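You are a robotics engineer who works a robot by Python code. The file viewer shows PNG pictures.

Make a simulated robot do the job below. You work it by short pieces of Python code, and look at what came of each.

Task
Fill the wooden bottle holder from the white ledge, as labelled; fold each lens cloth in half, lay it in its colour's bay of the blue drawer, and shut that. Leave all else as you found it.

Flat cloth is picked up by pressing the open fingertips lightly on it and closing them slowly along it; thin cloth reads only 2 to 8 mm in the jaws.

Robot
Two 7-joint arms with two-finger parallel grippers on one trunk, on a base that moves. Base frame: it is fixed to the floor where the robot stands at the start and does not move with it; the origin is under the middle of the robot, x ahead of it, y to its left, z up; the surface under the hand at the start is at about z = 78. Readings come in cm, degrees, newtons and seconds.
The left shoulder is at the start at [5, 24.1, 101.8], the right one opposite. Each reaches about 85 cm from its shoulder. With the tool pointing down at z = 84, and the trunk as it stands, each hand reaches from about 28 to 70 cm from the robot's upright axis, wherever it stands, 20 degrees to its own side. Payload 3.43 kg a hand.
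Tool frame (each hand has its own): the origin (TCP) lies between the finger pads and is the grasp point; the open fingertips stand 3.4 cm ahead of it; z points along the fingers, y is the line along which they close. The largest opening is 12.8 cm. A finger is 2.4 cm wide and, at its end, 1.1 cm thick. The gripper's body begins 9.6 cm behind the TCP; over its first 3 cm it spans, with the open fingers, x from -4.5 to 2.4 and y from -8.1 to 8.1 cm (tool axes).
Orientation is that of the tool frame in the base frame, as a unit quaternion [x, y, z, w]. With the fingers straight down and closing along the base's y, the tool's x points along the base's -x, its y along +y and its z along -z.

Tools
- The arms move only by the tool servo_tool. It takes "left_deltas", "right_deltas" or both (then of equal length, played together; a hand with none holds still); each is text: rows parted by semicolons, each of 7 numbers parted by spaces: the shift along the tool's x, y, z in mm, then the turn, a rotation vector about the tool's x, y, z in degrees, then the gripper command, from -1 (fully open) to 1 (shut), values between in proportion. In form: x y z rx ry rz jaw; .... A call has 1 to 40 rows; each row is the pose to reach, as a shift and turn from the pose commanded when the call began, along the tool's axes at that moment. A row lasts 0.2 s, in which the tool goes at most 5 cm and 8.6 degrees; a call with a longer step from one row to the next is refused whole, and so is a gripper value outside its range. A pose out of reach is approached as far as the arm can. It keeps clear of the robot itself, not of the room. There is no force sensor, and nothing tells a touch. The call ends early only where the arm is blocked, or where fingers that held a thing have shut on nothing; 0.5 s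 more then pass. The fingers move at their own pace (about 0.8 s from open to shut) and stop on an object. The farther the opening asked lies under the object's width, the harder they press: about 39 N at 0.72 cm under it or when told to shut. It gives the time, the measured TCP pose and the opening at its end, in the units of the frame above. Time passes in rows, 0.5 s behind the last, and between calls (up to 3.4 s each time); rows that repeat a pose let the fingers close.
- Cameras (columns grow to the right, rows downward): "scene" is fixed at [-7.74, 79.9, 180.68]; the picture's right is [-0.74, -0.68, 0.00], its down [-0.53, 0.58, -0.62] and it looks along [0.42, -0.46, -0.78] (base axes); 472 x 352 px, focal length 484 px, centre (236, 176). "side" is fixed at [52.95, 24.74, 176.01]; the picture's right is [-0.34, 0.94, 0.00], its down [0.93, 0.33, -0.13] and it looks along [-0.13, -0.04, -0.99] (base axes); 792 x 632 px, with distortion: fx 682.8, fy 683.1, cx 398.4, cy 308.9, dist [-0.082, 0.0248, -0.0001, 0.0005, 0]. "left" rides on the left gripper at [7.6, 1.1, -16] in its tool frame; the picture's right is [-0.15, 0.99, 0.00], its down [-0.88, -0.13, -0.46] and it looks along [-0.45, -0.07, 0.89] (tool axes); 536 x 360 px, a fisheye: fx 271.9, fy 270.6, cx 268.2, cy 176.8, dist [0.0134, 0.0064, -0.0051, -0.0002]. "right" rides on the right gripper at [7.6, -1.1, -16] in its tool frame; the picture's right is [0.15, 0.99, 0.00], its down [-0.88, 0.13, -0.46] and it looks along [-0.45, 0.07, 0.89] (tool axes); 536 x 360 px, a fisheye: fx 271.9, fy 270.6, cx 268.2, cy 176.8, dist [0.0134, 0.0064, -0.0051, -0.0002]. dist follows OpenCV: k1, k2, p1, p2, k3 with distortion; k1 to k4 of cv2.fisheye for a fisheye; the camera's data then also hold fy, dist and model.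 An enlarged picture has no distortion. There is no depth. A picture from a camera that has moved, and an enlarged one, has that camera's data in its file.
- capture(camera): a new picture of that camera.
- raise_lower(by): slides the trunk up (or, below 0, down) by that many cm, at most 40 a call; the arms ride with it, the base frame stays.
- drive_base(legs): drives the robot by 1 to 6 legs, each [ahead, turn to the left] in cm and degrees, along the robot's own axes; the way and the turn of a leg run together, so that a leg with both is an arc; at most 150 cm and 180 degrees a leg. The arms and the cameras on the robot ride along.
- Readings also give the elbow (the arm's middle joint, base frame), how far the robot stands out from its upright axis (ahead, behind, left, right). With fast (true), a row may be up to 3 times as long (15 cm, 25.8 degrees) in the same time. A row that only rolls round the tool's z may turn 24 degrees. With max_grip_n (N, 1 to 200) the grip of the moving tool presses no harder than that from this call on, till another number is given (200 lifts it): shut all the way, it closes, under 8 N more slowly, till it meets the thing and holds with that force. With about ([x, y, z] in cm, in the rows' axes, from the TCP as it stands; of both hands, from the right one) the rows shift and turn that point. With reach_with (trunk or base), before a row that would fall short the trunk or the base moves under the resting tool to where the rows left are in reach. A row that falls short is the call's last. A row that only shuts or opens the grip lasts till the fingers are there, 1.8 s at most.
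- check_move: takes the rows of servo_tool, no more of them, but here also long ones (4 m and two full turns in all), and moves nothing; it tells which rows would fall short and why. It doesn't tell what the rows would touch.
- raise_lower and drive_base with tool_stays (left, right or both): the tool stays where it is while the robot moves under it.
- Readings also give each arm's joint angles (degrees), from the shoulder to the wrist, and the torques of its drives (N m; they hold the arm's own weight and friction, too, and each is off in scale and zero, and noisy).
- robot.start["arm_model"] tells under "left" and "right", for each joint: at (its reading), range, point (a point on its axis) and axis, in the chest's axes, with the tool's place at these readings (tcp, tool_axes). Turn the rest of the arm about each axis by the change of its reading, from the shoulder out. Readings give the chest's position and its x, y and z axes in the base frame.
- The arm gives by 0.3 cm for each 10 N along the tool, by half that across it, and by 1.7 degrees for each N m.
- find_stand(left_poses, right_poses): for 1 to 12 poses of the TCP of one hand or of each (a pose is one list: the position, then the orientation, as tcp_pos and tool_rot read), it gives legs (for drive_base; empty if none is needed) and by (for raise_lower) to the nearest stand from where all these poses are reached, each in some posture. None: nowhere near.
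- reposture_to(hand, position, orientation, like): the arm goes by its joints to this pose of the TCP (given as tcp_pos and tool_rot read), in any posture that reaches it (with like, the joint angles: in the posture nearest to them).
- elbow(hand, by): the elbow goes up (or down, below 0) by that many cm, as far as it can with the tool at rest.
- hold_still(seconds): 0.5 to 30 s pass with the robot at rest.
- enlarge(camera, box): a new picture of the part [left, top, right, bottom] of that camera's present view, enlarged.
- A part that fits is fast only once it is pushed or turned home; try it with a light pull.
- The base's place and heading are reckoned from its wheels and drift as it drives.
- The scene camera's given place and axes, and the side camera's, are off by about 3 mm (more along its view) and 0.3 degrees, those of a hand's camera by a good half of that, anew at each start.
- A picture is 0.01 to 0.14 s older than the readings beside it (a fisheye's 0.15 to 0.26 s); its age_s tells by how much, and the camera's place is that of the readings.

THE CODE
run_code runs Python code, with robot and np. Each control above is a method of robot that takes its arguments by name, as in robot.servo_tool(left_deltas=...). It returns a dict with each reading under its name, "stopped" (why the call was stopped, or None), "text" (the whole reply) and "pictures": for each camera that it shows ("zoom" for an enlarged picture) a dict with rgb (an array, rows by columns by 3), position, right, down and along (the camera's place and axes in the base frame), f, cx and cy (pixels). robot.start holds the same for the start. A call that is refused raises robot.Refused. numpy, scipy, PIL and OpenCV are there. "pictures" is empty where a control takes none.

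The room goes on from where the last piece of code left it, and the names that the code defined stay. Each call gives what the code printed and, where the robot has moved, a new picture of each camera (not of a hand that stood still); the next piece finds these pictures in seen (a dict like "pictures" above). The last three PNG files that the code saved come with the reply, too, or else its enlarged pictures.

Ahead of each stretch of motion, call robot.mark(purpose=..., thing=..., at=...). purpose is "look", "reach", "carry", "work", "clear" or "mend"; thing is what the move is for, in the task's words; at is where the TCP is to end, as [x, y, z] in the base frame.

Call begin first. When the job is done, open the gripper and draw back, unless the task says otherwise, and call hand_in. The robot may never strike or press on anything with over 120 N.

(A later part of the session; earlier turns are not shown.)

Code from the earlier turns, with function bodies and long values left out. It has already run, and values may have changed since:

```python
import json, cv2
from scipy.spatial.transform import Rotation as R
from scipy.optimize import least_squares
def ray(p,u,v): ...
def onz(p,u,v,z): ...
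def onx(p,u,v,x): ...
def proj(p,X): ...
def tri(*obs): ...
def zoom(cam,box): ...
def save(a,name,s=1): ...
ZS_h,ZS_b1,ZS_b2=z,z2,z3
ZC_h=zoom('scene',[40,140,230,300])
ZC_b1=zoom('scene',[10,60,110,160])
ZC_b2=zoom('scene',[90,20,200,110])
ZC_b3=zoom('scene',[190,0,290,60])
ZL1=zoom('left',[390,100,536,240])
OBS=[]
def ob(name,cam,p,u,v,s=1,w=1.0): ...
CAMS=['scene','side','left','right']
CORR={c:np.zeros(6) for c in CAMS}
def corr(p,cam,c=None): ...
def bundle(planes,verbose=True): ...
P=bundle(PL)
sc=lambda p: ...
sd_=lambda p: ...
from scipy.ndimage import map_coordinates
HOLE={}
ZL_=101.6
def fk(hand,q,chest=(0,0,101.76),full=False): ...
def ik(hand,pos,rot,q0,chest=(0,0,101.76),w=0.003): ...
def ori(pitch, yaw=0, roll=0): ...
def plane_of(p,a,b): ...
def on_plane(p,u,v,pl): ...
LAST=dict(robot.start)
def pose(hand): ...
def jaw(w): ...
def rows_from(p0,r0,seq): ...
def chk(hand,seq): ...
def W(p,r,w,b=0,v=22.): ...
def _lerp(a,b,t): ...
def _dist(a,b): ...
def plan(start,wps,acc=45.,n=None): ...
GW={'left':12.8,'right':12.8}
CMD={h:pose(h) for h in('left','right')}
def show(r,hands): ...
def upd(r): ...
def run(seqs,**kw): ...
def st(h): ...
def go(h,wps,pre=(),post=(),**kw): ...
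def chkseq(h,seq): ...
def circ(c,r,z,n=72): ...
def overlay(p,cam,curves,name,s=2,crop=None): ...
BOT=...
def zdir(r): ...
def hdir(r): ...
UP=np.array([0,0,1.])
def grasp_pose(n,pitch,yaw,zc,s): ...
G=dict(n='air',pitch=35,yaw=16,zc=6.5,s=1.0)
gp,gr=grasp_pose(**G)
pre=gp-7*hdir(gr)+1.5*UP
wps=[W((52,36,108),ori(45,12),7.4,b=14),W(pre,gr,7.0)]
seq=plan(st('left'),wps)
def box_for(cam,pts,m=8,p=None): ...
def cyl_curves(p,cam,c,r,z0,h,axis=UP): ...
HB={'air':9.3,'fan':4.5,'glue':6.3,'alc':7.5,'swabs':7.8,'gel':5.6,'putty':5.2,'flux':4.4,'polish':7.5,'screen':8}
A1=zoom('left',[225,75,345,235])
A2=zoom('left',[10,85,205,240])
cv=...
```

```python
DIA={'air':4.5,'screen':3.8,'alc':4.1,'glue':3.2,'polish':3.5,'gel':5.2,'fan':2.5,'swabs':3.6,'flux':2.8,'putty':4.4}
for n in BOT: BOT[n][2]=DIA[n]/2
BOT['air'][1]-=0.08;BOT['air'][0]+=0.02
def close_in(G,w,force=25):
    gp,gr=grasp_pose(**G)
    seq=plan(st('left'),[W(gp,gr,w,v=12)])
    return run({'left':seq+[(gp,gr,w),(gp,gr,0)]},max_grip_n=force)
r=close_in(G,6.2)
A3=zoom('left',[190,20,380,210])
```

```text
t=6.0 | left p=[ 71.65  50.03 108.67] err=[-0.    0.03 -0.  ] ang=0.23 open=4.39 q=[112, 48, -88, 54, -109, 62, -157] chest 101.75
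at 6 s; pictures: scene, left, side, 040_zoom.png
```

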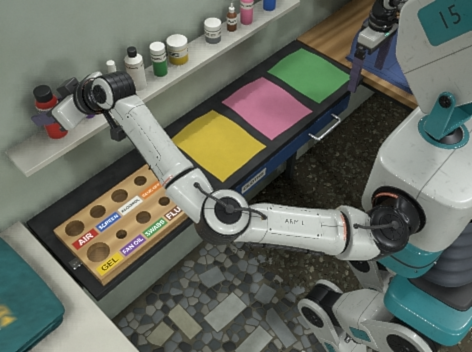

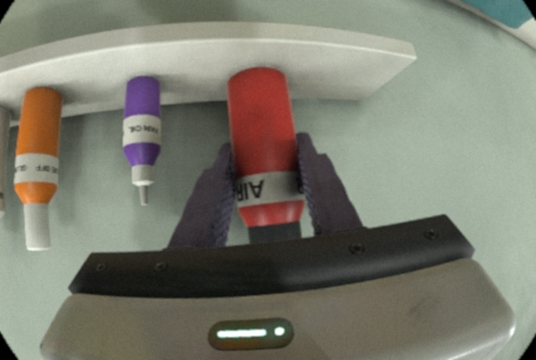

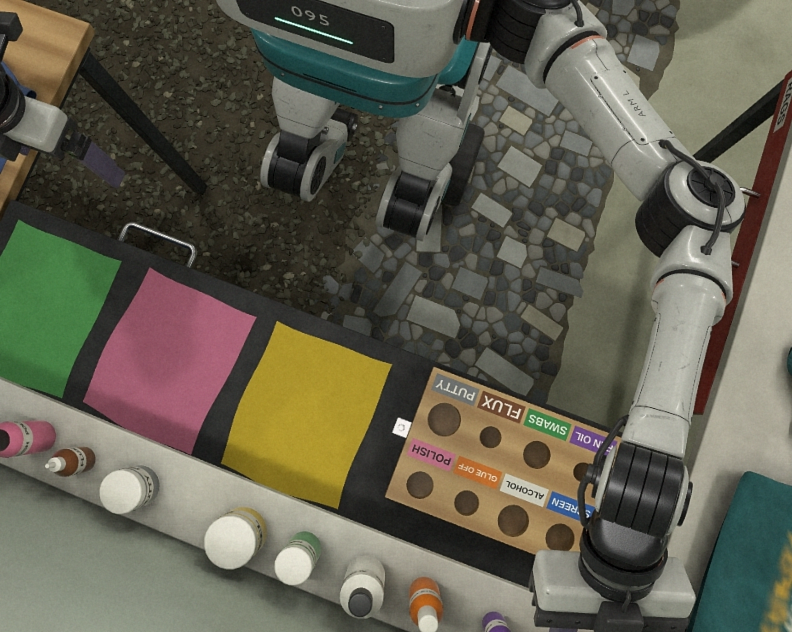

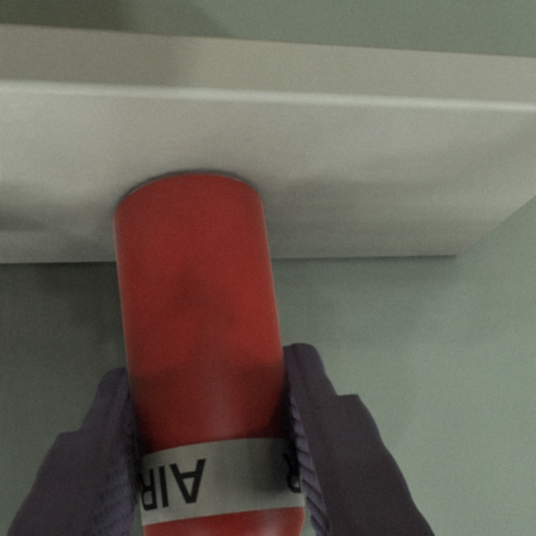

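```python
ZH=80.8
def held(G):
    gp,gr=grasp_pose(**G);return gr.inv().apply(np.array([BOT[G['n']][0],BOT[G['n']][1],ZL_])-gp)
def tcp_for(bottom,r,bt): return np.array(bottom,float)-r.apply(bt)
def carry(G,yaw,hover=0.7,off=(0,0),dry=False,xb=60.5):
    n=G['n'];bt=held(G);r0=CMD['left'][1];r1=ori(G['pitch'],yaw);b=np.array([BOT[n][0],BOT[n][1],ZL_]);h=np.array([HOLE[n][0]+off[0],HOLE[n][1]+off[1],ZH])
    d=hdir(r0);b1=b+2.2*UP-0.3*d;b2=b+2.4*UP-d*(b[0]-xb)/d[0]
    b3=h+np.array([-1.0 if h[0]>60 else 0,0,0])+UP*G.get('zover',15.5);b4=h+UP*4
    wps=[W(tcp_for(b1,r0,bt),r0,0,b=1.6,v=12),W(tcp_for(b2,r0,bt),r0,0,b=3.5),W(tcp_for(b3,r1,bt),r1,0,b=6),W(tcp_for(b4,r1,bt),r1,0,b=3),W(tcp_for(h+UP*hover,r1,bt),r1,0,v=8)]
    seq=plan(st('left'),wps);t=chkseq('left',seq+[(tcp_for(h-UP*2.4,r1,bt),r1,0)]);print(len(seq),t)
    if dry or 'every row' not in t: return seq
    robot.mark(purpose='carry',thing=NAME[n]+' bottle',at=tcp_for(h-UP*2.3,r1,bt).round(1).tolist())
    return run({'left':seq})
NAME={'air':'AIR','screen':'SCREEN','alc':'ALCOHOL','glue':'GLUE OFF','polish':'POLISH','gel':'GEL','fan':'FAN OIL','swabs':'SWABS','flux':'FLUX','putty':'PUTTY'}
r=carry(G,16)
```

```text
14 every row is in reach
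t=9.1 | left p=[62.7  58.36 88.5 ] err=[ 0.   -0.   -0.07] ang=0.23 open=4.39 q=[95, 77, -96, 82, -116, 40, -146] chest 101.75
at 9 s; pictures: scene, left, side
```

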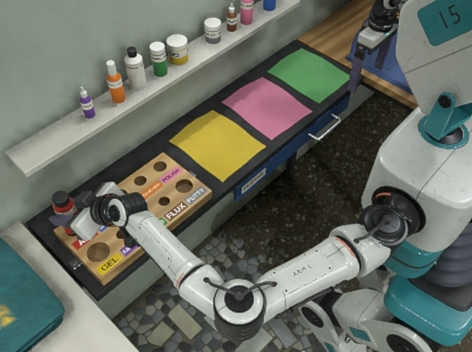

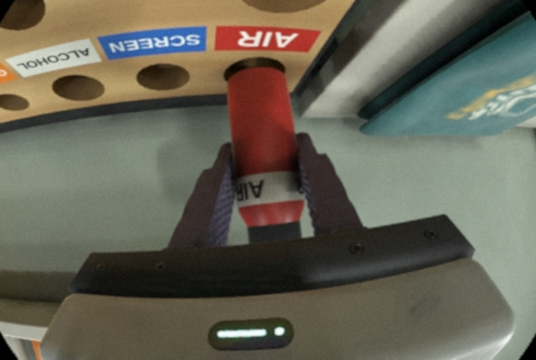

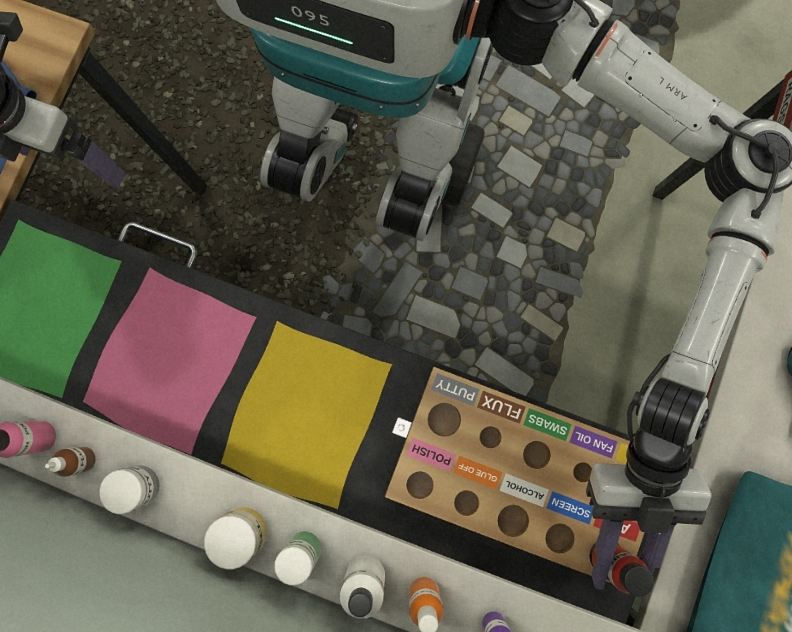

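```python
def look_hover(G):
    n=G['n'];p,q=pose('left');b=p+q.apply(held(G));h=HOLE[n]
    pts=np.vstack([circ(h,h[2]+0.4,ZH),circ(b,BOT[n][2],b[2]+3)])
    Zh=zoom('left',box_for('left',pts,6))
    pts=np.vstack([circ(h,h[2]+0.6,ZH),circ(b,BOT[n][2],b[2]+TOP[n])])
    Zs=zoom('side',box_for('side',pts,6))
    return b,Zh,Zs
TOP={'air':12.4,'fan':8.35,'glue':10.75,'alc':10.75,'swabs':7.9,'gel':5.75,'putty':5.3,'flux':7.9,'polish':11,'screen':11}
b,Zh,Zs=look_hover(G);print(b,HOLE['air'],Zh['f'],Zs['f'])
def cvs(p,cam,n,b): return [(c,(0,255,0)) for c in cyl_curves(p,cam,b,BOT[n][2],b[2],HB[n])]+[(circ(HOLE[k],HOLE[k][2],80.75),(0,255,255)) for k in HOLE]
overlay(Zh,'left',cvs(Zh,'left','air',b),'a.png');overlay(Zs,'side',cvs(Zs,'side','air',b),'b.png',1.5)
Zw=zoom('left',[40,0,330,120]);overlay(Zw,'left',cvs(Zw,'left','air',b),'c.png')
```

```text
[63.48 58.58 81.43] [63.49 58.59  2.35] 1461.2 5213.1
at 9 s; pictures: a.png, b.png, c.png
```

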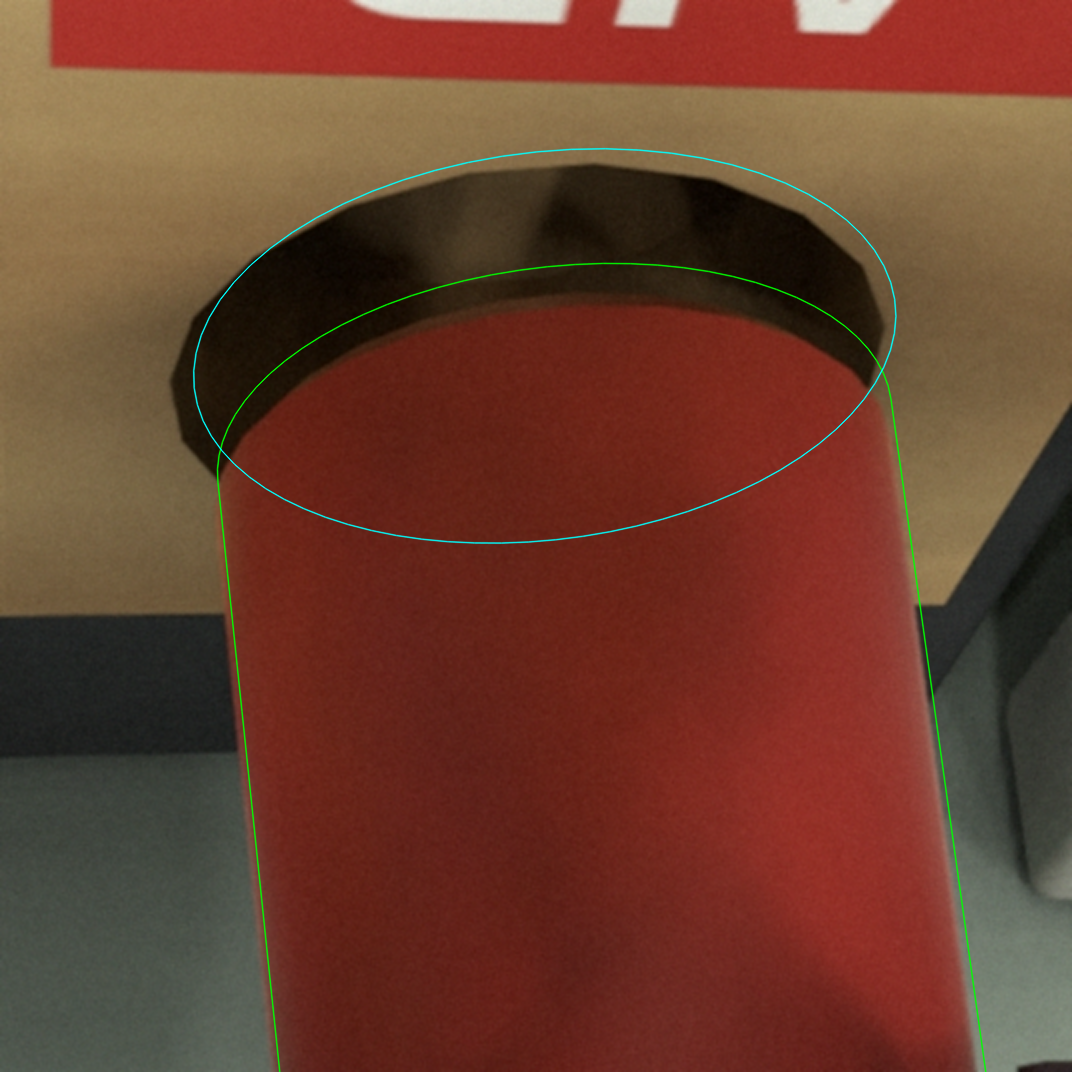

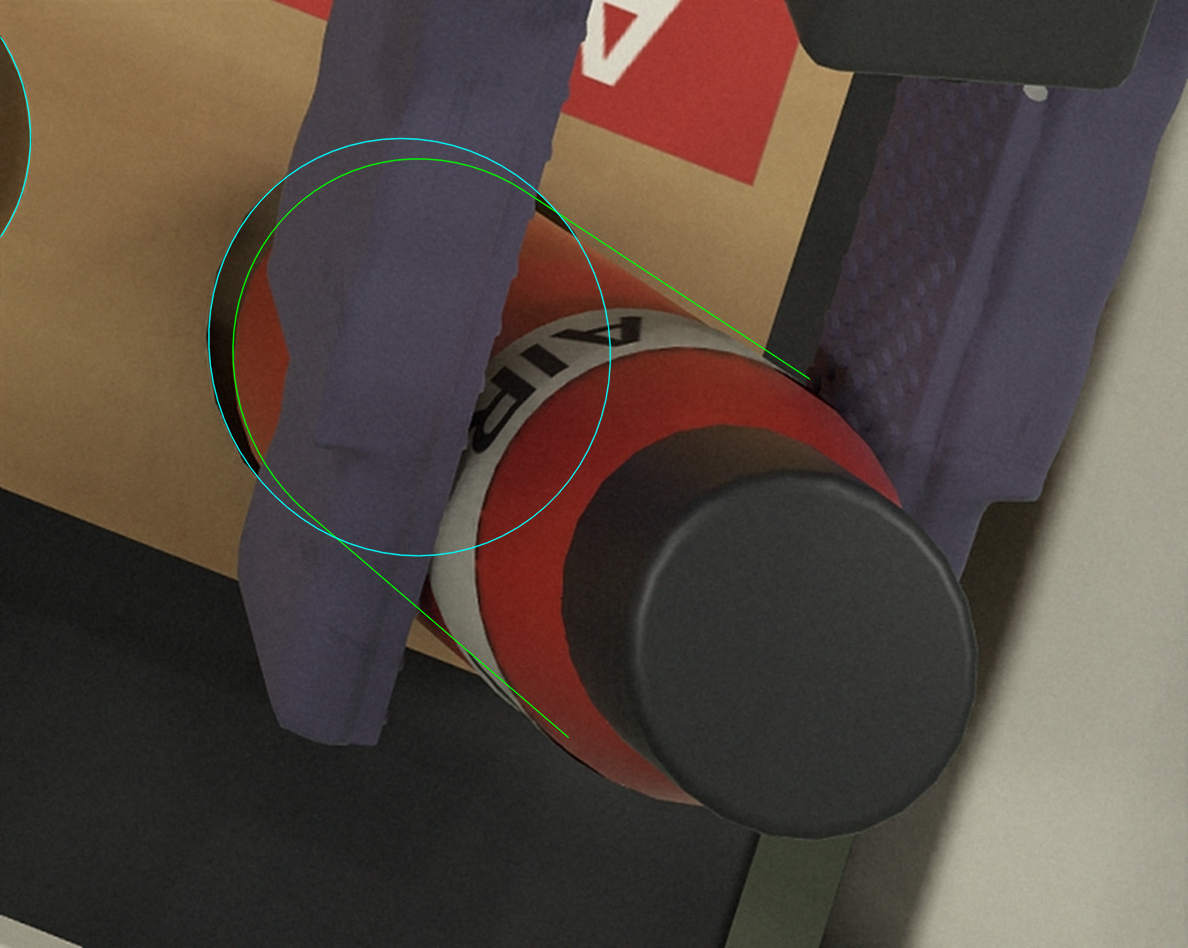

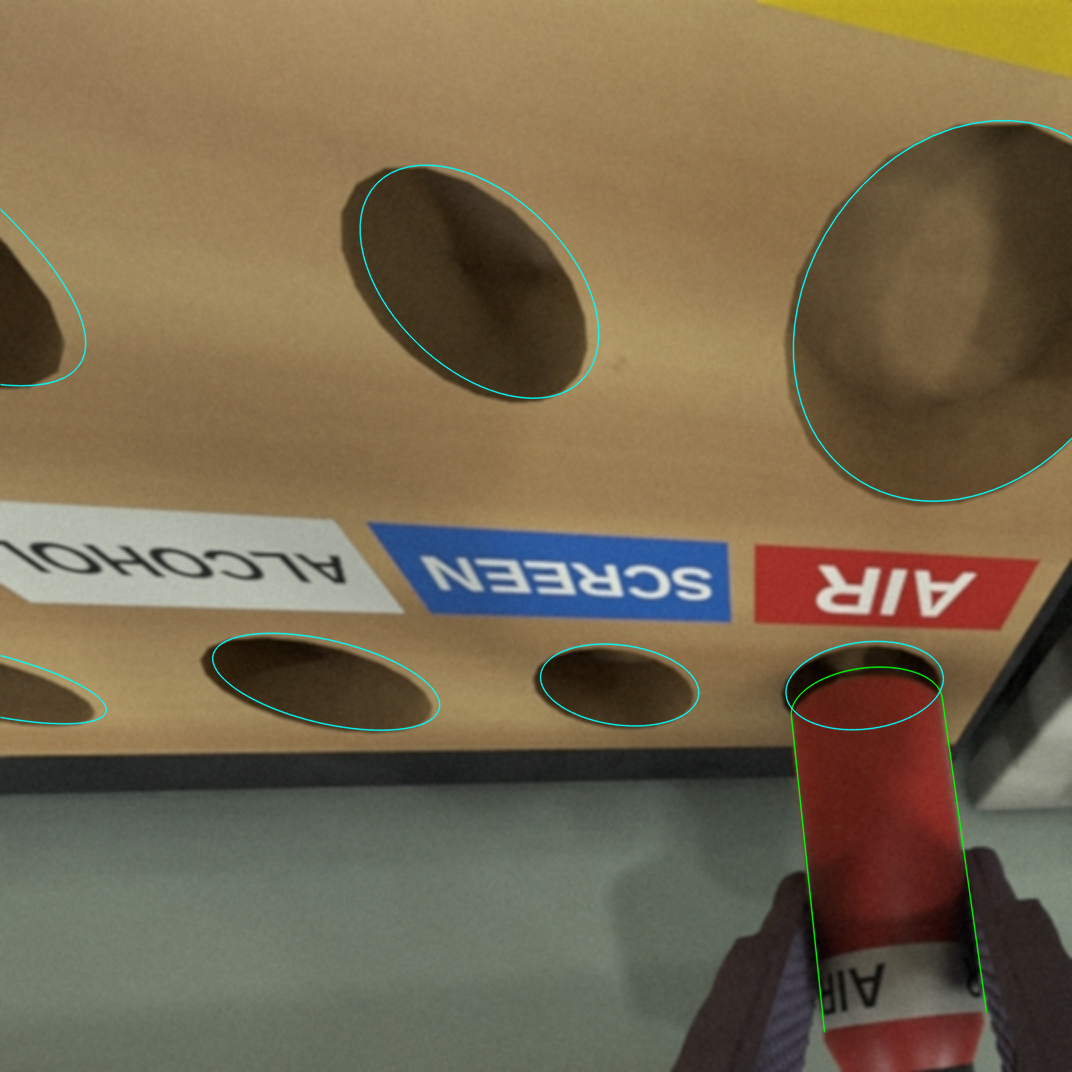

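```python
np.set_printoptions(precision=3,suppress=True,linewidth=170)
def rays(p,uv):
    assert 'model' not in p
    d=np.outer((uv[:,0]-p['cx'])/p['f'],p['right'])+np.outer((uv[:,1]-p['cy'])/p['f'],p['down'])+p['along']
    return np.array(p['position']),d/np.linalg.norm(d,axis=1)[:,None]
def find_edges(p,uv,rng,inside=None,sig=1.2):
    # uv: ordered polyline; inside: a pixel inside the shape -> signed dark-to-light outward edges
    im=cv2.GaussianBlur(p['rgb'].astype(np.float32),(0,0),sig);H,Wd=im.shape[:2]
    t=np.gradient(uv,axis=0);t/=np.linalg.norm(t,axis=1)[:,None]+1e-9;nr=np.stack([t[:,1],-t[:,0]],1)
    if inside is not None: nr*=np.sign(((uv-inside)*nr).sum(1))[:,None]
    s=np.arange(-rng,rng+.01,0.25);out=np.full_like(uv,np.nan)
    for i in range(len(uv)):
        L=uv[i]+np.outer(s,nr[i])
        if L.min()<2 or L[:,0].max()>Wd-2 or L[:,1].max()>H-2: continue
        v=sum(np.stack([map_coordinates(im[...,c],[(L+k*t[i])[:,1]-.5,(L+k*t[i])[:,0]-.5],order=1) for c in range(3)],1) for k in(-1.5,0,1.5))/3
        g=np.gradient(v,axis=0)*4
        m=g.mean(1)*1.7 if inside is not None else np.linalg.norm(g,axis=1)
        m=np.convolve(m,np.ones(5)/5,'same');k=np.argmax(m*(1-0.3*(s/rng)**2))
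        if m[k]>3 and 2<k<len(s)-3:
            lo=k;hi=k
            while lo>0 and m[lo-1]>0.5*m[k]: lo-=1
            while hi<len(s)-1 and m[hi+1]>0.5*m[k]: hi+=1
            w=m[lo:hi+1]-0.5*m[k];out[i]=uv[i]+nr[i]*(s[lo:hi+1]@w)/w.sum()
    return out
ROWS=[['polish','glue','alc','screen','air'],['putty','flux','swabs','fan','gel']]
def rim_res(p,uv,c,a,z,phi):
    o,d=rays(p,uv);X=o+d*((z-o[2])/d[:,2])[:,None];v=X[:,:2]-c[:2];ang=np.arctan2(v[:,1],v[:,0]);k=np.pi/8
    al=(ang-phi+k/2)%k-k/2
    return np.hypot(*v.T)*np.cos(al)-a
ps=sd_(ZS_h);E={}
for n in HOLE:
    uv=proj(ps,circ(HOLE[n],HOLE[n][2],80.75,96));e=find_edges(ZS_h,uv,4,uv.mean(0),0.8);E[n]=e[~np.isnan(e[:,0])]
for ph0 in(0,np.pi/16):
    def f(x):
        r=[];u=np.array([np.cos(x[2]),np.sin(x[2])]);v=np.array([-u[1],u[0]])
        for i,row in enumerate(ROWS):
            for j,n in enumerate(row):
                c=x[:2]+v*x[3]*(j-2)-u*x[4]*i;r.append(rim_res(ps,E[n],c,DIA[n]/2+x[5],80.75,x[2]+ph0))
        return np.concatenate(r)
    s_=least_squares(f,[63.2,44.95,-0.02,6.8,9.5,0.08],loss='soft_l1',f_scale=0.02);print(ph0,s_.x,np.degrees(s_.x[2]),np.median(np.abs(s_.fun)))
for n in HOLE:
    s_=least_squares(lambda x:rim_res(ps,E[n],x[:2],x[2],80.75,-0.0195),HOLE[n],loss='soft_l1',f_scale=0.02);print(n,s_.x,2*s_.x[2]-DIA[n])
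```

```text
0 [63.222 44.955 -0.019  6.82   9.526  0.093] -1.1022520774142879 0.009152864164930552
0.19634954084936207 [63.221 44.954 -0.019  6.819  9.526  0.092] -1.103348603360378 0.009380546596634898
air [63.482 58.59   2.338] 0.17694831018487722
screen [63.352 51.773  1.992] 0.18358122276677769
alc [63.222 44.954  2.14 ] 0.18022528975232
glue [63.091 38.136  1.695] 0.18990419008131498
polish [62.962 31.316  1.846] 0.19170538576959828
gel [53.961 58.774  2.686] 0.17196677401289406
fan [53.828 51.958  1.347] 0.1932116946967417
swabs [53.697 45.14   1.893] 0.18535341541304806
flux [53.567 38.322  1.496] 0.19205750966683732
putty [53.435 31.502  2.291] 0.1825160134467705
at 9 s; pictures: none, as the robot has not moved
```

```python
HP=np.array([63.222,44.955,-0.01924,80.75,0.093,6.8,9.5,0.])  # x,y,yaw,z,clear,pitch,row,phase
def holes_of(x):
    u=np.array([np.cos(x[2]),np.sin(x[2])]);v=np.array([-u[1],u[0]]);o={}
    for i,row in enumerate(ROWS):
        for j,n in enumerate(row): o[n]=np.r_[x[:2]+v*x[5]*(j-2)-u*x[6]*i,DIA[n]/2+x[4]]
    return o
def shifted(p,cam,c=None,t=None):
    q=corr(p,cam,c)
    if t is not None: q['position']=q['position']+t
    return q
def in_cyl(q,uv,b,r,h,m=0.15):
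    o,d=rays(q,uv);out=np.zeros(len(uv),bool)
    for z in np.linspace(b[2],b[2]+h,40):
        X=o+d*((z-o[2])/d[:,2])[:,None];out|=(np.hypot(X[:,0]-b[0],X[:,1]-b[1])<r+m)&((z-o[2])/d[:,2]>0)
    return out
def rim_edges(p,q,names,rng,occ=(),H=None,z=None,N=64):
    H=H or holes_of(HP);z=z or HP[3];out={}
    for n in names:
        X=circ(H[n],H[n][2]*1.01,z,N)
        if ((X-q['position'])@q['along']).min()<1: continue
        uv=proj(q,X);e=find_edges(p,uv,rng,uv.mean(0));ok=~np.isnan(e[:,0])
        for b,r,h in occ: ok&=~in_cyl(q,uv,b,r,h)
        if ok.sum()>5: out[n]=e[ok]
    return out
def sil_res(q,uv,c,ax,r):
    o,d=rays(q,uv);n=np.cross(d,ax);n/=np.linalg.norm(n,axis=1)[:,None];return np.abs(n@(np.array(c)-o))-r
def sil_edges(p,q,cam,c,r,z0,h0,h1,rng):
    out=[]
    for cv_ in cyl_curves(p,cam,c,r,z0+h0,h1-h0)[:2]:
        e=find_edges(p,proj(q,cv_),rng);out.append(e[~np.isnan(e[:,0])])
    return np.vstack(out)
RIMS=[];SILS=[]
RIMS.append(('side',ZS_h,None,E))
RIMS.append(('scene',ZC_h,None,rim_edges(ZC_h,sc(ZC_h),HOLE,3)))
RIMS.append(('left',ZL1,'start',rim_edges(ZL1,corr(ZL1,'left'),['putty','flux','swabs','fan','alc','screen','air'],3)))
occ=[(b,2.25,9)]
RIMS.append(('left',Zw,'hair',rim_edges(Zw,corr(Zw,'left'),HOLE,13,occ)))
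RIMS.append(('left',Zh,'hair',rim_edges(Zh,corr(Zh,'left'),['air'],16,[(b+[0,0,.2],2.25,9)])))
HL={'air':6.8,'fan':2.4,'glue':4.3,'alc':5.5,'swabs':4.5,'gel':1.8,'putty':1.6,'flux':2.0,'polish':4.5,'screen':3}
for p,cam,key,ns,rng in [(A1,'left','pair',['air'],7),(A2,'left','pair',['fan','glue','alc'],6),(ZC_b1,'scene',None,['air','fan','glue'],2.5),(ZC_b2,'scene',None,['glue','alc','swabs','gel'],2.5),(ZC_b3,'scene',None,['putty','flux','polish','screen'],2.5),(ZS_b1,'side',None,['polish','flux'],4),(ZS_b2,'side',None,['swabs','glue','alc','fan'],4)]:
    for n in ns: SILS.append((cam,p,key,n,sil_edges(p,corr(p,cam),cam,BOT[n],BOT[n][2],ZL_,0.4,HL[n],rng)))
TOFF={}
def bundle2(verbose=True):
    global HP
    names=sorted({o[0] for o in OBS if o[0][:2]!='h_'});ix={n:i for i,n in enumerate(names)}
    keys=sorted({k for _,_,k,*_ in RIMS+SILS if k});bn=list(BOT)
    x0=np.r_[np.concatenate([CORR[c] for c in CAMS]),HP,np.concatenate([TOFF.get(k,np.zeros(3)) for k in keys]),np.concatenate([BOT[n][:2] for n in bn]),np.concatenate([P[n] for n in names])]
    def un(x):
        cs={c:x[6*i:6*i+6] for i,c in enumerate(CAMS)};hp=x[24:32];i=32
        to={k:x[i+3*j:i+3*j+3] for j,k in enumerate(keys)};i+=3*len(keys)
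        bo={n:x[i+2*j:i+2*j+2] for j,n in enumerate(bn)};i+=2*len(bn)
        return cs,hp,to,bo,x[i:].reshape(-1,3)
    def f(x,show=False):
        cs,hp,to,bo,X=un(x);H=holes_of(hp);r=[];cache={}
        def Q(p,c,k):
            if id(p) not in cache: cache[id(p)]=shifted(p,c,cs[c],to.get(k))
            return cache[id(p)]
        for n,c,p,u,v,w in OBS:
            if n in ix: r.append((proj(Q(p,c,'start' if c=='left' else None),X[ix[n]])[0]-[u,v])*w/0.6)
        for c,p,k,Ed in RIMS:
            q=Q(p,c,k)
            for n,e in Ed.items():
                px=np.linalg.norm(np.r_[H[n][:2],hp[3]]-q['position'])/q['f']
                e_=rim_res(q,e,H[n],H[n][2],hp[3],hp[2]+hp[7]);r.append(e_/np.hypot(px,0.02)/2.5)
                if show: print('rim',c,k,n,len(e),np.median(e_).round(3),np.median(np.abs(e_)).round(3)) if c=='left' else None
        for c,p,k,n,e in SILS:
            q=Q(p,c,k);cc=np.r_[bo[n],ZL_];px=np.linalg.norm(cc-q['position'])/q['f']
            e_=sil_res(q,e,cc,UP,DIA[n]/2);r.append(e_/np.hypot(px,0.015)/3)
            if show: print('sil',c,k,n,len(e),np.median(e_).round(3),np.median(np.abs(e_)).round(3))
        for n in bn:
            if 't_'+n in ix: r.append((X[ix['t_'+n],:2]-bo[n])/0.02)
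            r.append((bo[n]-np.array(BOT[n][:2]))/1.0)
        for n in('hc_air','hc_pol','hc_putty'): r.append([(X[ix[n],2]-hp[3])/0.02])
        zz=np.array([X[ix[n],2] for n in names if n[:2] in('g_','p_','y_')]);r.append((zz-zz.mean())/0.05)
        for c in CAMS: r.append(cs[c]/(np.array([.3,.3,.5,.3,.3,.3])*(1 if c in('scene','side') else .55)))
        for k in keys: r.append(to[k]/0.05)
        r.append([(hp[5]-6.8)/0.02,(hp[6]-9.5)/0.03])
        return np.concatenate(r)
    sol=least_squares(f,x0,loss='soft_l1',f_scale=1.0,max_nfev=25,x_scale='jac');f(sol.x,verbose)
    cs,hp,to,bo,X=un(sol.x);CORR.update(cs);HP=hp;TOFF.update(to)
    for n in bn: BOT[n][:2]=bo[n]
    for n in names: P[n]=X[ix[n]]
    print(CORR,HP,TOFF,sep='\n');print({n:np.round(v,2).tolist() for n,v in BOT.items()});print({n:P[n] for n in names})
BT=held(G)
import time;t0=time.time();bundle2();print(time.time()-t0)
```

```text
rim left start putty 54 -0.014 0.014
rim left start flux 65 -0.007 0.008
rim left start swabs 65 -0.008 0.012
rim left start fan 65 -0.007 0.011
rim left start alc 65 -0.02 0.02
rim left start screen 65 -0.021 0.021
rim left start air 59 -0.025 0.025
rim left hair air 34 -0.033 0.033
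rim left hair screen 65 -0.018 0.018
rim left hair alc 65 -0.019 0.021
rim left hair glue 30 -0.025 0.032
rim left hair gel 44 0.005 0.014
rim left hair fan 65 0.019 0.019
rim left hair swabs 18 -0.003 0.004
rim left hair air 36 0.005 0.011
sil left pair air 60 -0.009 0.009
sil left pair fan 60 -0.027 0.027
sil left pair glue 60 -0.002 0.009
sil left pair alc 60 0.017 0.021
sil scene None air 54 -0.012 0.013
sil scene None fan 55 -0.037 0.037
sil scene None glue 60 -0.021 0.024
sil scene None glue 60 -0.017 0.018
sil scene None alc 60 0.008 0.013
sil scene None swabs 58 -0.052 0.054
sil scene None gel 60 -0.072 0.072
sil scene None putty 54 -0.08 0.08
sil scene None flux 57 -0.036 0.036
sil scene None polish 60 -0.018 0.018
sil scene None screen 43 -0.031 0.031
sil side None polish 59 -0.002 0.01
sil side None flux 56 -0.05 0.05
sil side None swabs 52 0.008 0.016
sil side None glue 55 -0.031 0.031
sil side None alc 56 0.001 0.003
sil side None fan 51 -0.02 0.021
{'scene': array([ 0.136,  0.019, -0.074,  0.208,  0.521, -0.311]), 'side': array([-0.162,  0.105, -0.198,  0.056, -0.035, -0.074]), 'left': array([ 0.015, -0.117, -0.067, -0.214,  0.109, -0.077]), 'right': array([ 0.014, -0.084,  0.064,  0.08 , -0.035,  0.036])}
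[63.156 44.886 -0.019 80.764  0.083  6.817  9.521 -0.016]
{'hair': array([ 0.014,  0.048, -0.024]), 'pair': array([-0.008,  0.017,  0.   ]), 'start': array([-0.002, -0.1  ,  0.031])}
{'air': [72.51, 50.22, 2.25], 'fan': [71.75, 41.97, 1.25], 'glue': [71.13, 33.96, 1.6], 'alc': [71.57, 27.54, 2.05], 'swabs': [71.27, 20.47, 1.8], 'gel': [71.86, 13.68, 2.6], 'putty': [71.28, 1.36, 2.2], 'flux': [70.93, -5.62, 1.4], 'polish': [70.34, -11.15, 1.75], 'screen': [70.54, -21.4, 1.9]}
{'g_nl': array([ 47.858, -21.027,  77.958]), 'g_nr': array([ 47.309, -38.884,  77.911]), 'hc_air': array([66.659, 62.394, 80.767]), 'hc_pol': array([65.99 , 27.287, 80.769]), 'hc_putty': array([46.979, 27.636, 80.757]), 'p_nl': array([48.754,  1.103, 77.966]), 'p_nr': array([ 47.265, -16.728,  77.883]), 't_alc': array([ 71.566,  27.541, 112.348]), 't_flux': array([ 70.922,  -5.62 , 109.492]), 't_gel': array([ 71.861,  13.675, 107.372]), 't_glue': array([ 71.135,  33.949, 112.351]), 't_putty': array([ 71.282,   1.359, 106.905]), 't_swabs': array([ 71.268,  20.458, 109.551]), 'y_fl': array([70.214, 21.708, 77.919]), 'y_fr': array([70.002,  3.81 , 77.917]), 'y_nl': array([48.476, 21.907, 77.898]), 'y_nr': array([48.254,  4.048, 77.912])}
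3.6643943786621094
at 9 s; pictures: none, as the robot has not moved
```

```python
BOT['screen'][:2]=[70.2,-20.95]
HOLE=holes_of(HP);ZH=HP[3]
def fit_hover(G,b,Zh,Zs,Zw=None,occ=(),hs=(0.4,3.6),ss=None,draw=True,use_side=True):
    n=G['n'];r0=DIA[n]/2;H=holes_of(HP);ax0=pose('left')[1].apply(ori(G['pitch'],G['yaw']).inv().apply(UP))
    oc=[(b+[0,0,.1],r0,9)]+list(occ)
    pics=[(Zh,[n],14)]+([(Zw,[k for k in H if k not in DONE],7)] if Zw is not None else [])
    t=np.zeros(3)
    for it in range(2):
        RE=[(p,rim_edges(p,shifted(p,'left',t=t),ns,rg if it==0 else rg*0.5,oc)) for p,ns,rg in pics]
        def f(x):
            r=[x[:3]/0.1,x[3:]/0.08]
            for p,Ed in RE:
                q=shifted(p,'left',CORR['left']+np.r_[0,0,0,x[3:]],x[:3])
                for k,e in Ed.items(): r.append(rim_res(q,e,H[k],H[k][2],HP[3],HP[2]+HP[7])/(0.03 if k==n else 0.06))
            return np.concatenate(r)
        s=least_squares(f,np.zeros(6),loss='soft_l1');t=s.x[:3]
    qh=shifted(Zh,'left',CORR['left']+np.r_[0,0,0,s.x[3:]],t);qs=sd_(Zs)
    c=b+t;ax=ax0
    for it in range(2):
        def se(p,q,h0,h1,rng):
            o=[]
            for cv_ in cyl_curves(q,'none',c+ax*h0,r0,(c+ax*h0)[2],h1-h0,ax)[:2]:
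                e=find_edges(p,proj(q,cv_),rng);o.append(e[~np.isnan(e[:,0])])
            return np.vstack(o)
        eh=se(Zh,qh,*hs,12 if it==0 else 6);es=se(Zs,qs,*(ss or (0.4,HL[n])),14 if it==0 else 6)
        def g(x):
            cc=np.r_[x[:2],c[2]];a=ax0+np.r_[x[2:4],0];a=a/np.linalg.norm(a)
            r=[(x[:2]-(b+t)[:2])/0.2,x[2:4]/np.radians(0.5),[(x[4]-r0)/0.02],sil_res(qh,eh,cc,a,x[4])/0.03]
            if use_side: r.append(sil_res(qs,es,cc,a,x[4])/0.03)
            return np.concatenate(r)
        s2=least_squares(g,np.r_[c[:2],0,0,r0],loss='cauchy');c=np.r_[s2.x[:2],c[2]];ax=ax0+np.r_[s2.x[2:4],0];ax/=np.linalg.norm(ax)
    print('tool off',s.x,'| bottle-model',c-(b+t),'tilt deg',np.degrees(ax[:2]),'r',s2.x[4].round(3))
    print('res hand',np.median(np.abs(sil_res(qh,eh,c,ax,s2.x[4]))).round(3),len(eh),'side',np.median(np.abs(sil_res(qs,es,c,ax,s2.x[4]))).round(3),len(es))
    d=H[n][:2]-c[:2];print('SHIFT needed',d)
    if draw:
        ims=[]
        for p,q,e,sc_ in((Zh,qh,eh,1.2),(Zs,qs,es,1.2*536/632)):
            q=dict(q);q['rgb']=p['rgb']
            im=overlay(q,'none',[(k,(0,255,0)) for k in cyl_curves(q,'none',c,s2.x[4],c[2],HB[n],ax)]+[(circ(H[k],H[k][2],HP[3]),(0,255,255)) for k in [n]],None,sc_)
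            for u in e: cv2.circle(im,tuple((u*sc_).astype(int).tolist()),1,(255,255,0),-1)
            ims.append(im)
        hh=min(i.shape[0] for i in ims);save(np.hstack([i[:hh] for i in ims]),'fit.png')
    return d,c,ax
CORR['none']=np.zeros(6);DONE=[]
d,c,ax=fit_hover(G,b,Zh,Zs,Zw)
```

```text
tool off [ 0.015  0.058 -0.084 -0.107  0.015 -0.111] | bottle-model [ 0.085 -0.007  0.   ] tilt deg [0.024 0.211] r 2.255
res hand 0.01 60 side 0.006 43
SHIFT needed [-0.166 -0.109]
at 9 s; pictures: fit.png
```

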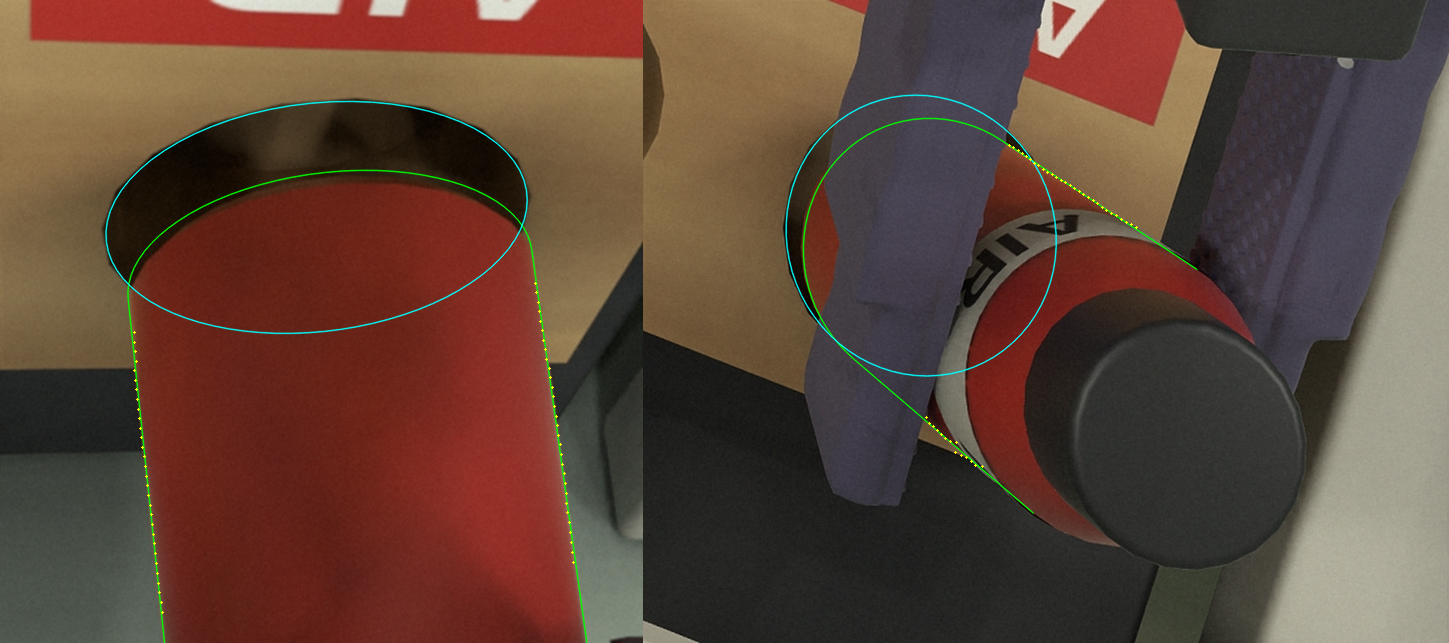

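```python
def enter(d,c,depth):
    p,r=CMD['left'];d=np.r_[d,0];gap=c[2]-ZH
    a=p+d-UP*0.15;e=p+d-UP*(gap+depth)
    seq=[(p+d*0.7-UP*0.05,r,0),(a,r,0)]+plan((a,r,0),[W(e,r,0,v=3.5)],acc=15)
    return run({'left':seq})
T0=np.array(LAST['left_joint torques'])
r=enter(d,c,0.8);print(np.array(LAST['left_joint torques'])-T0)
Z=zoom('left',[205,30,315,140])
```

```text
t=10.7 | left p=[62.55 58.28 87.2 ] err=[0.018 0.025 0.004] ang=0.23 open=4.39 q=[97, 77, -100, 82, -117, 37, -143] chest 101.79 
[-0.67 -1.27  0.29 -0.72  0.08 -0.19 -0.03]
at 11 s; pictures: scene, left, side, 051_zoom.png
```

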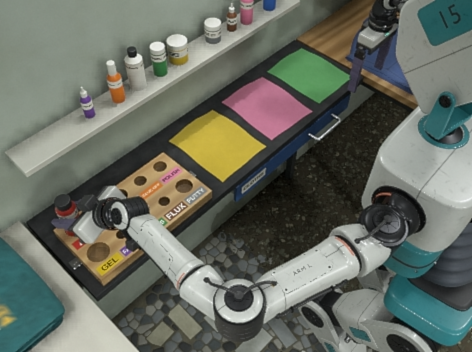

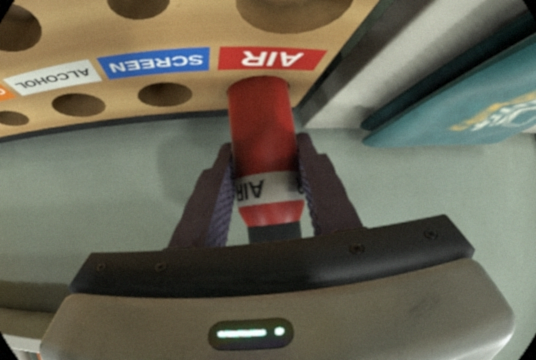

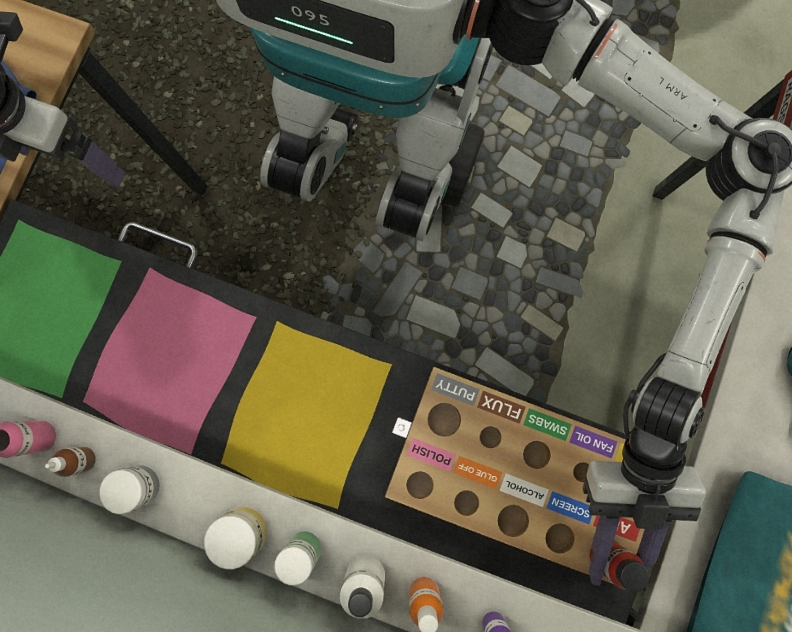

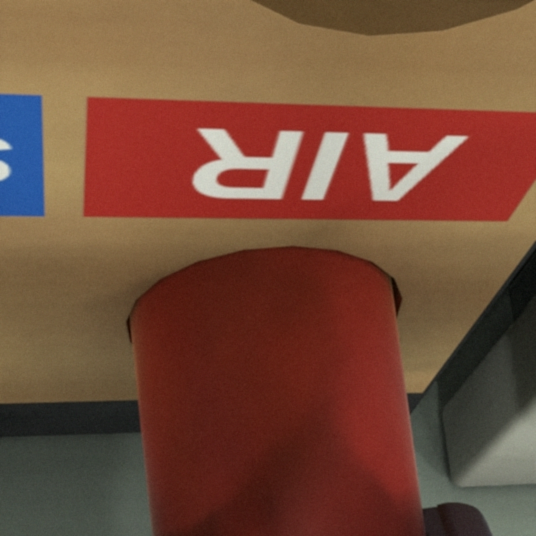

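```python
def boxpts(x,y,z,st_=0.6):
    g=[np.linspace(a,b,max(2,int(abs(b-a)/st_)+1)) for a,b in(x,y,z)];X=np.stack(np.meshgrid(*g,indexing='ij'),-1)
    m=np.ones(X.shape[:3],bool);m[1:-1,1:-1,1:-1]=False;return X[m]
_BODY=np.vstack([boxpts((-4.5,2.4),(-8.1,8.1),(-12.6,-9.6),1),boxpts((-4,4),(-7,7),(-17,-12.6),1.5),boxpts((-5,5),(-5,5),(-28,-17),2)])
_CAM={'left':boxpts((5,10.5),(-1.5,3.7),(-20,-14.5),1),'right':boxpts((5,10.5),(-3.7,1.5),(-20,-14.5),1)}
def hand_pts(h,w):
    o={'body':_BODY,'cam':_CAM[h]}
    o['fing']=np.vstack([boxpts((-hw,hw),(sg*w/2,sg*(w/2+t)),zz,0.4) for sg in(1,-1) for hw,t,zz in((1.2,1.1,(-0.7,3.4)),(1.45,1.7,(-9.6,-0.7)))]);return o
TH=HP[2];UX=np.array([np.cos(TH),np.sin(TH),0]);UY=np.array([-np.sin(TH),np.cos(TH),0])
def to_b(X): return np.stack([X@UX,X@UY,X[...,2]],-1)   # bench-aligned coordinates
def from_b(a): a=np.array(a,float);return a[0]*UX+a[1]*UY+a[2]*UP
def sd_box(B,lo,hi):
    d=np.maximum(np.array(lo)-B,B-np.array(hi));return np.linalg.norm(np.maximum(d,0),axis=1)+np.minimum(d.max(1),0)
def sd_cyl(X,c,r,z0,z1):
    a=np.hypot(X[:,0]-c[0],X[:,1]-c[1])-r;b=np.maximum(z0-X[:,2],X[:,2]-z1);return np.hypot(np.maximum(a,0),np.maximum(b,0))+np.minimum(np.maximum(a,b),0)
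print(to_b(P['hc_air']),to_b(P['hc_putty']),to_b(np.array([66.64,-0.97,101.6])),to_b(np.array([74.91,-1.6,101.6])))
BOXES={'wall':((74.8,-200,0),(90,200,250)),'ledge':((66.5,-33,100.0),(75,63.5,101.7)),'bench':((44.6,-41,75),(75,65.5,77.9)),'holder':((46.4,28.5,77.9),(65.5,63.7,80.78)),'wtable':((-10,67.5,60),(75,130,79.5)),'teal':((44,74,78),(75,110,84)),'rtable':((10,-120,60),(75,-41,80))}
CAPR={'air':1.8,'screen':1.5,'alc':1.2,'glue':0.95,'polish':1.1,'fan':0.7,'flux':0.7}
WHERE={n:'ledge' for n in BOT}
def clear(h,seq,skip=(),heldn=None,bt=None,wmin=0,top=5):
    res={};prev=st(h);pts=[]
    for i,s in enumerate(seq):
        pts+=[(i,_lerp(prev,s,t)) for t in(0.33,0.66,1)];prev=s
    for i,(p,r,w) in pts:
        parts=hand_pts(h,max(w,wmin));parts={k:r.apply(v)+p for k,v in parts.items()}
        if heldn: bb=p+r.apply(bt);parts['bottle']=np.vstack([circ(bb,DIA[heldn]/2,bb[2]+z,16) for z in np.linspace(0,TOP[heldn],10)])
        for pn,X in parts.items():
            B=to_b(X)
            for k,(lo,hi) in BOXES.items():
                if (pn,k) in skip or k in skip: continue
                d=sd_box(B,lo,hi).min();res[(pn,k)]=min(res.get((pn,k),(99,0)),(round(float(d),2),i))
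            for n in BOT:
                if n==heldn or n in skip: continue
                c,z0=(BOT[n],101.7) if WHERE[n]=='ledge' else (HOLE[n],78.4)
                d=min(sd_cyl(X,c,DIA[n]/2,z0,z0+(HB[n]+0.8 if n in CAPR else TOP[n])).min(),sd_cyl(X,c,CAPR.get(n,DIA[n]/2),z0,z0+TOP[n]).min());res[(pn,n)]=min(res.get((pn,n),(99,0)),(round(float(d),2),i))
    o=sorted(res.items(),key=lambda a:a[1])[:top];print('clearance',o);return o[0][1][0]
p,q=CMD['left'];T0=np.array(LAST['left_joint torques'])
r=go('left',[W(p-UP*1.7,q,0,v=4)]);print(np.array(LAST['left_joint torques'])-T0)
```

```text
[65.457 63.654 80.767] [46.444 28.527 80.757] [ 66.646   0.301 101.6  ] [ 74.927  -0.171 101.6  ]
t=11.5 | left p=[62.58 58.24 85.87] err=[ 0.048 -0.015  0.374] ang=0.32 open=4.39 q=[95, 77, -101, 82, -119, 35, -142] chest 101.81 
[-2.51  1.67 -2.33  0.49  0.34  0.89 -0.06]
at 12 s; pictures: scene, left, side
```

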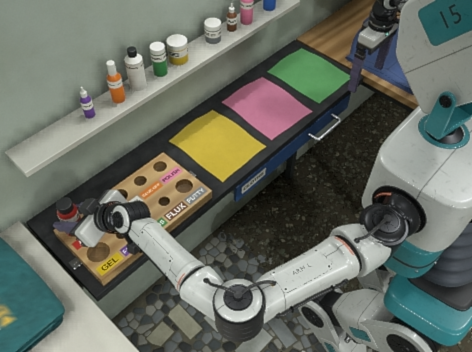

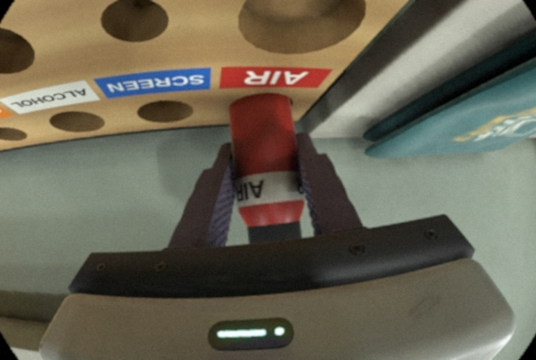

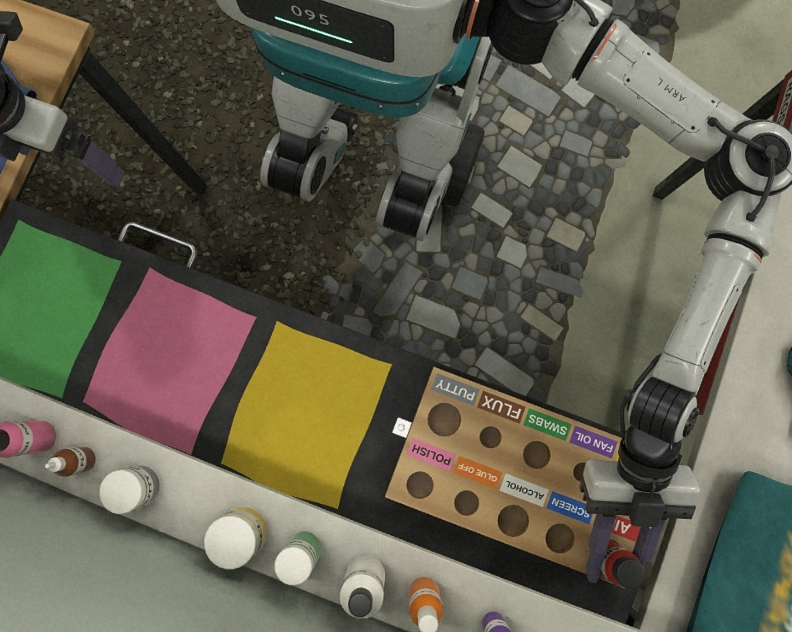

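```python
Z=zoom('side',[420,390,500,460]);Z2=zoom('scene',[150,160,210,205])
cv=[(circ(HOLE[n],HOLE[n][2],z),c) for n in HOLE for z,c in((ZH,(0,255,0)),(ZH-2.0,(255,0,0)),(ZH-2.5,(0,128,255)))]
overlay(Z2,'scene',cv,'a.png');overlay(ZL1,'left',cv,'b.png',4,crop=(250,850,1600,1350))
```

```text
at 12 s; pictures: a.png, b.png
```

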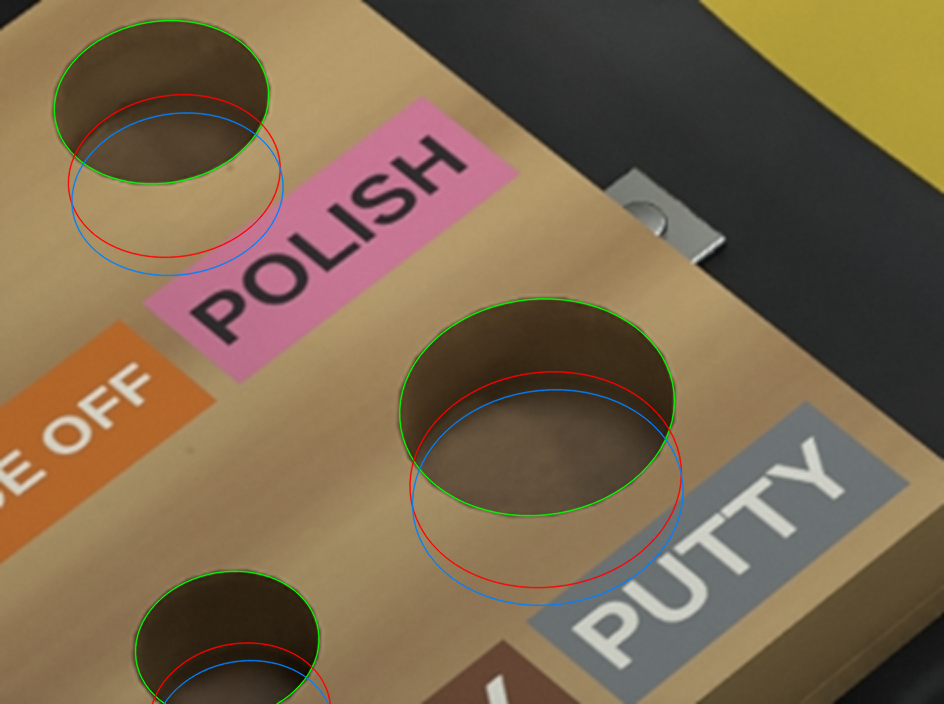

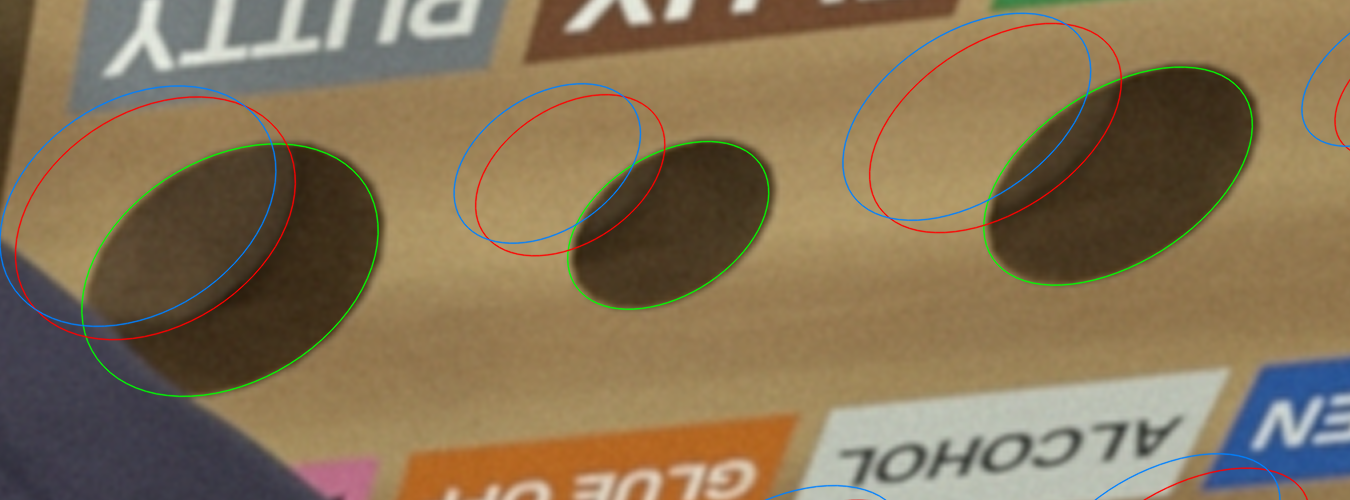

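```python
def leave_and_reach(Gn,wopen,wrel,via=(),dry=False,standoff=7):
    p,q=CMD['left'];p=pose('left')[0]*[0,0,1]+p*[1,1,0]
    gp,gr=grasp_pose(**Gn);pre=gp-standoff*hdir(gr)+1.0*UP
    rel=[(p,q,wrel),(p,q,wrel)]
    wps=[W(p-zdir(q)*7+UP*1.0,q,wrel,b=3.5,v=18)]+list(via)+[W(pre,gr,wopen)]
    seq=plan((p,q,wrel),wps)
    t=chkseq('left',seq+[(gp,gr,wopen)]);print(len(seq),t);c=clear('left',seq[2:] and seq+[(gp,gr,wopen)],wmin=min(wrel,wopen),top=7)
    if dry or 'every row' not in t: return
    robot.mark(purpose='clear',thing=NAME[G['n']]+' bottle',at=(p-zdir(q)*7).round(1).tolist())
    run({'left':[(p,q,wrel)]})
    robot.mark(purpose='reach',thing=NAME[Gn['n']]+' bottle',at=gp.round(1).tolist())
    return run({'left':seq})
WHERE['air']='holder';DONE.append('air')
for pt,yw in[(30,-32),(28,-32),(26,-30)]:
    Gn=dict(n='screen',pitch=pt,yaw=yw,zc=6.3,s=1.2)
    leave_and_reach(Gn,6.0,6.0,via=[W((55,35,106),ori(32,0),6,b=14),W((57,-5,110),ori(pt,-24),6,b=10)],dry=True)
```

```text
24 left hand would fall short: row 25 (row 25: the arm would meet the robot's body; short by 1.5 cm and 0.0 degrees; the last pose is in reach with the trunk moved by 10.0 cm; with reach_with the robot looks for a place from which the rows are in reach)
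clearance [(('fing', 'wall'), (-0.04, 24)), (('fing', 'air'), (0.72, 2)), (('fing', 'screen'), (1.1, 24)), (('fing', 'polish'), (1.67, 21)), (('fing', 'holder'), (2.09, 0)), (('body', 'polish'), (3.06, 24)), (('fing', 'ledge'), (4.06, 24))]
24 left hand would fall short: row 25 (row 25: the arm would meet the robot's body; short by 0.7 cm and 0.0 degrees; the last pose is in reach with the trunk moved by 5.0 cm; with reach_with the robot looks for a place from which the rows are in reach)
clearance [(('fing', 'wall'), (-0.04, 24)), (('fing', 'air'), (0.72, 2)), (('fing', 'screen'), (1.1, 24)), (('fing', 'polish'), (1.67, 21)), (('fing', 'holder'), (2.09, 0)), (('body', 'polish'), (3.11, 24)), (('fing', 'ledge'), (4.11, 24))]
24 left hand would fall short: row 25 (row 25: the arm would meet the robot's body; short by 0.4 cm and 0.0 degrees; the last pose is in reach with the trunk moved by 5.0 cm; with reach_with the robot looks for a place from which the rows are in reach)
clearance [(('fing', 'wall'), (0.04, 24)), (('fing', 'air'), (0.72, 2)), (('fing', 'screen'), (1.1, 24)), (('fing', 'polish'), (1.84, 21)), (('fing', 'holder'), (2.09, 0)), (('body', 'polish'), (3.46, 24)), (('fing', 'ledge'), (4.16, 24))]
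at 12 s; pictures: scene, side
```

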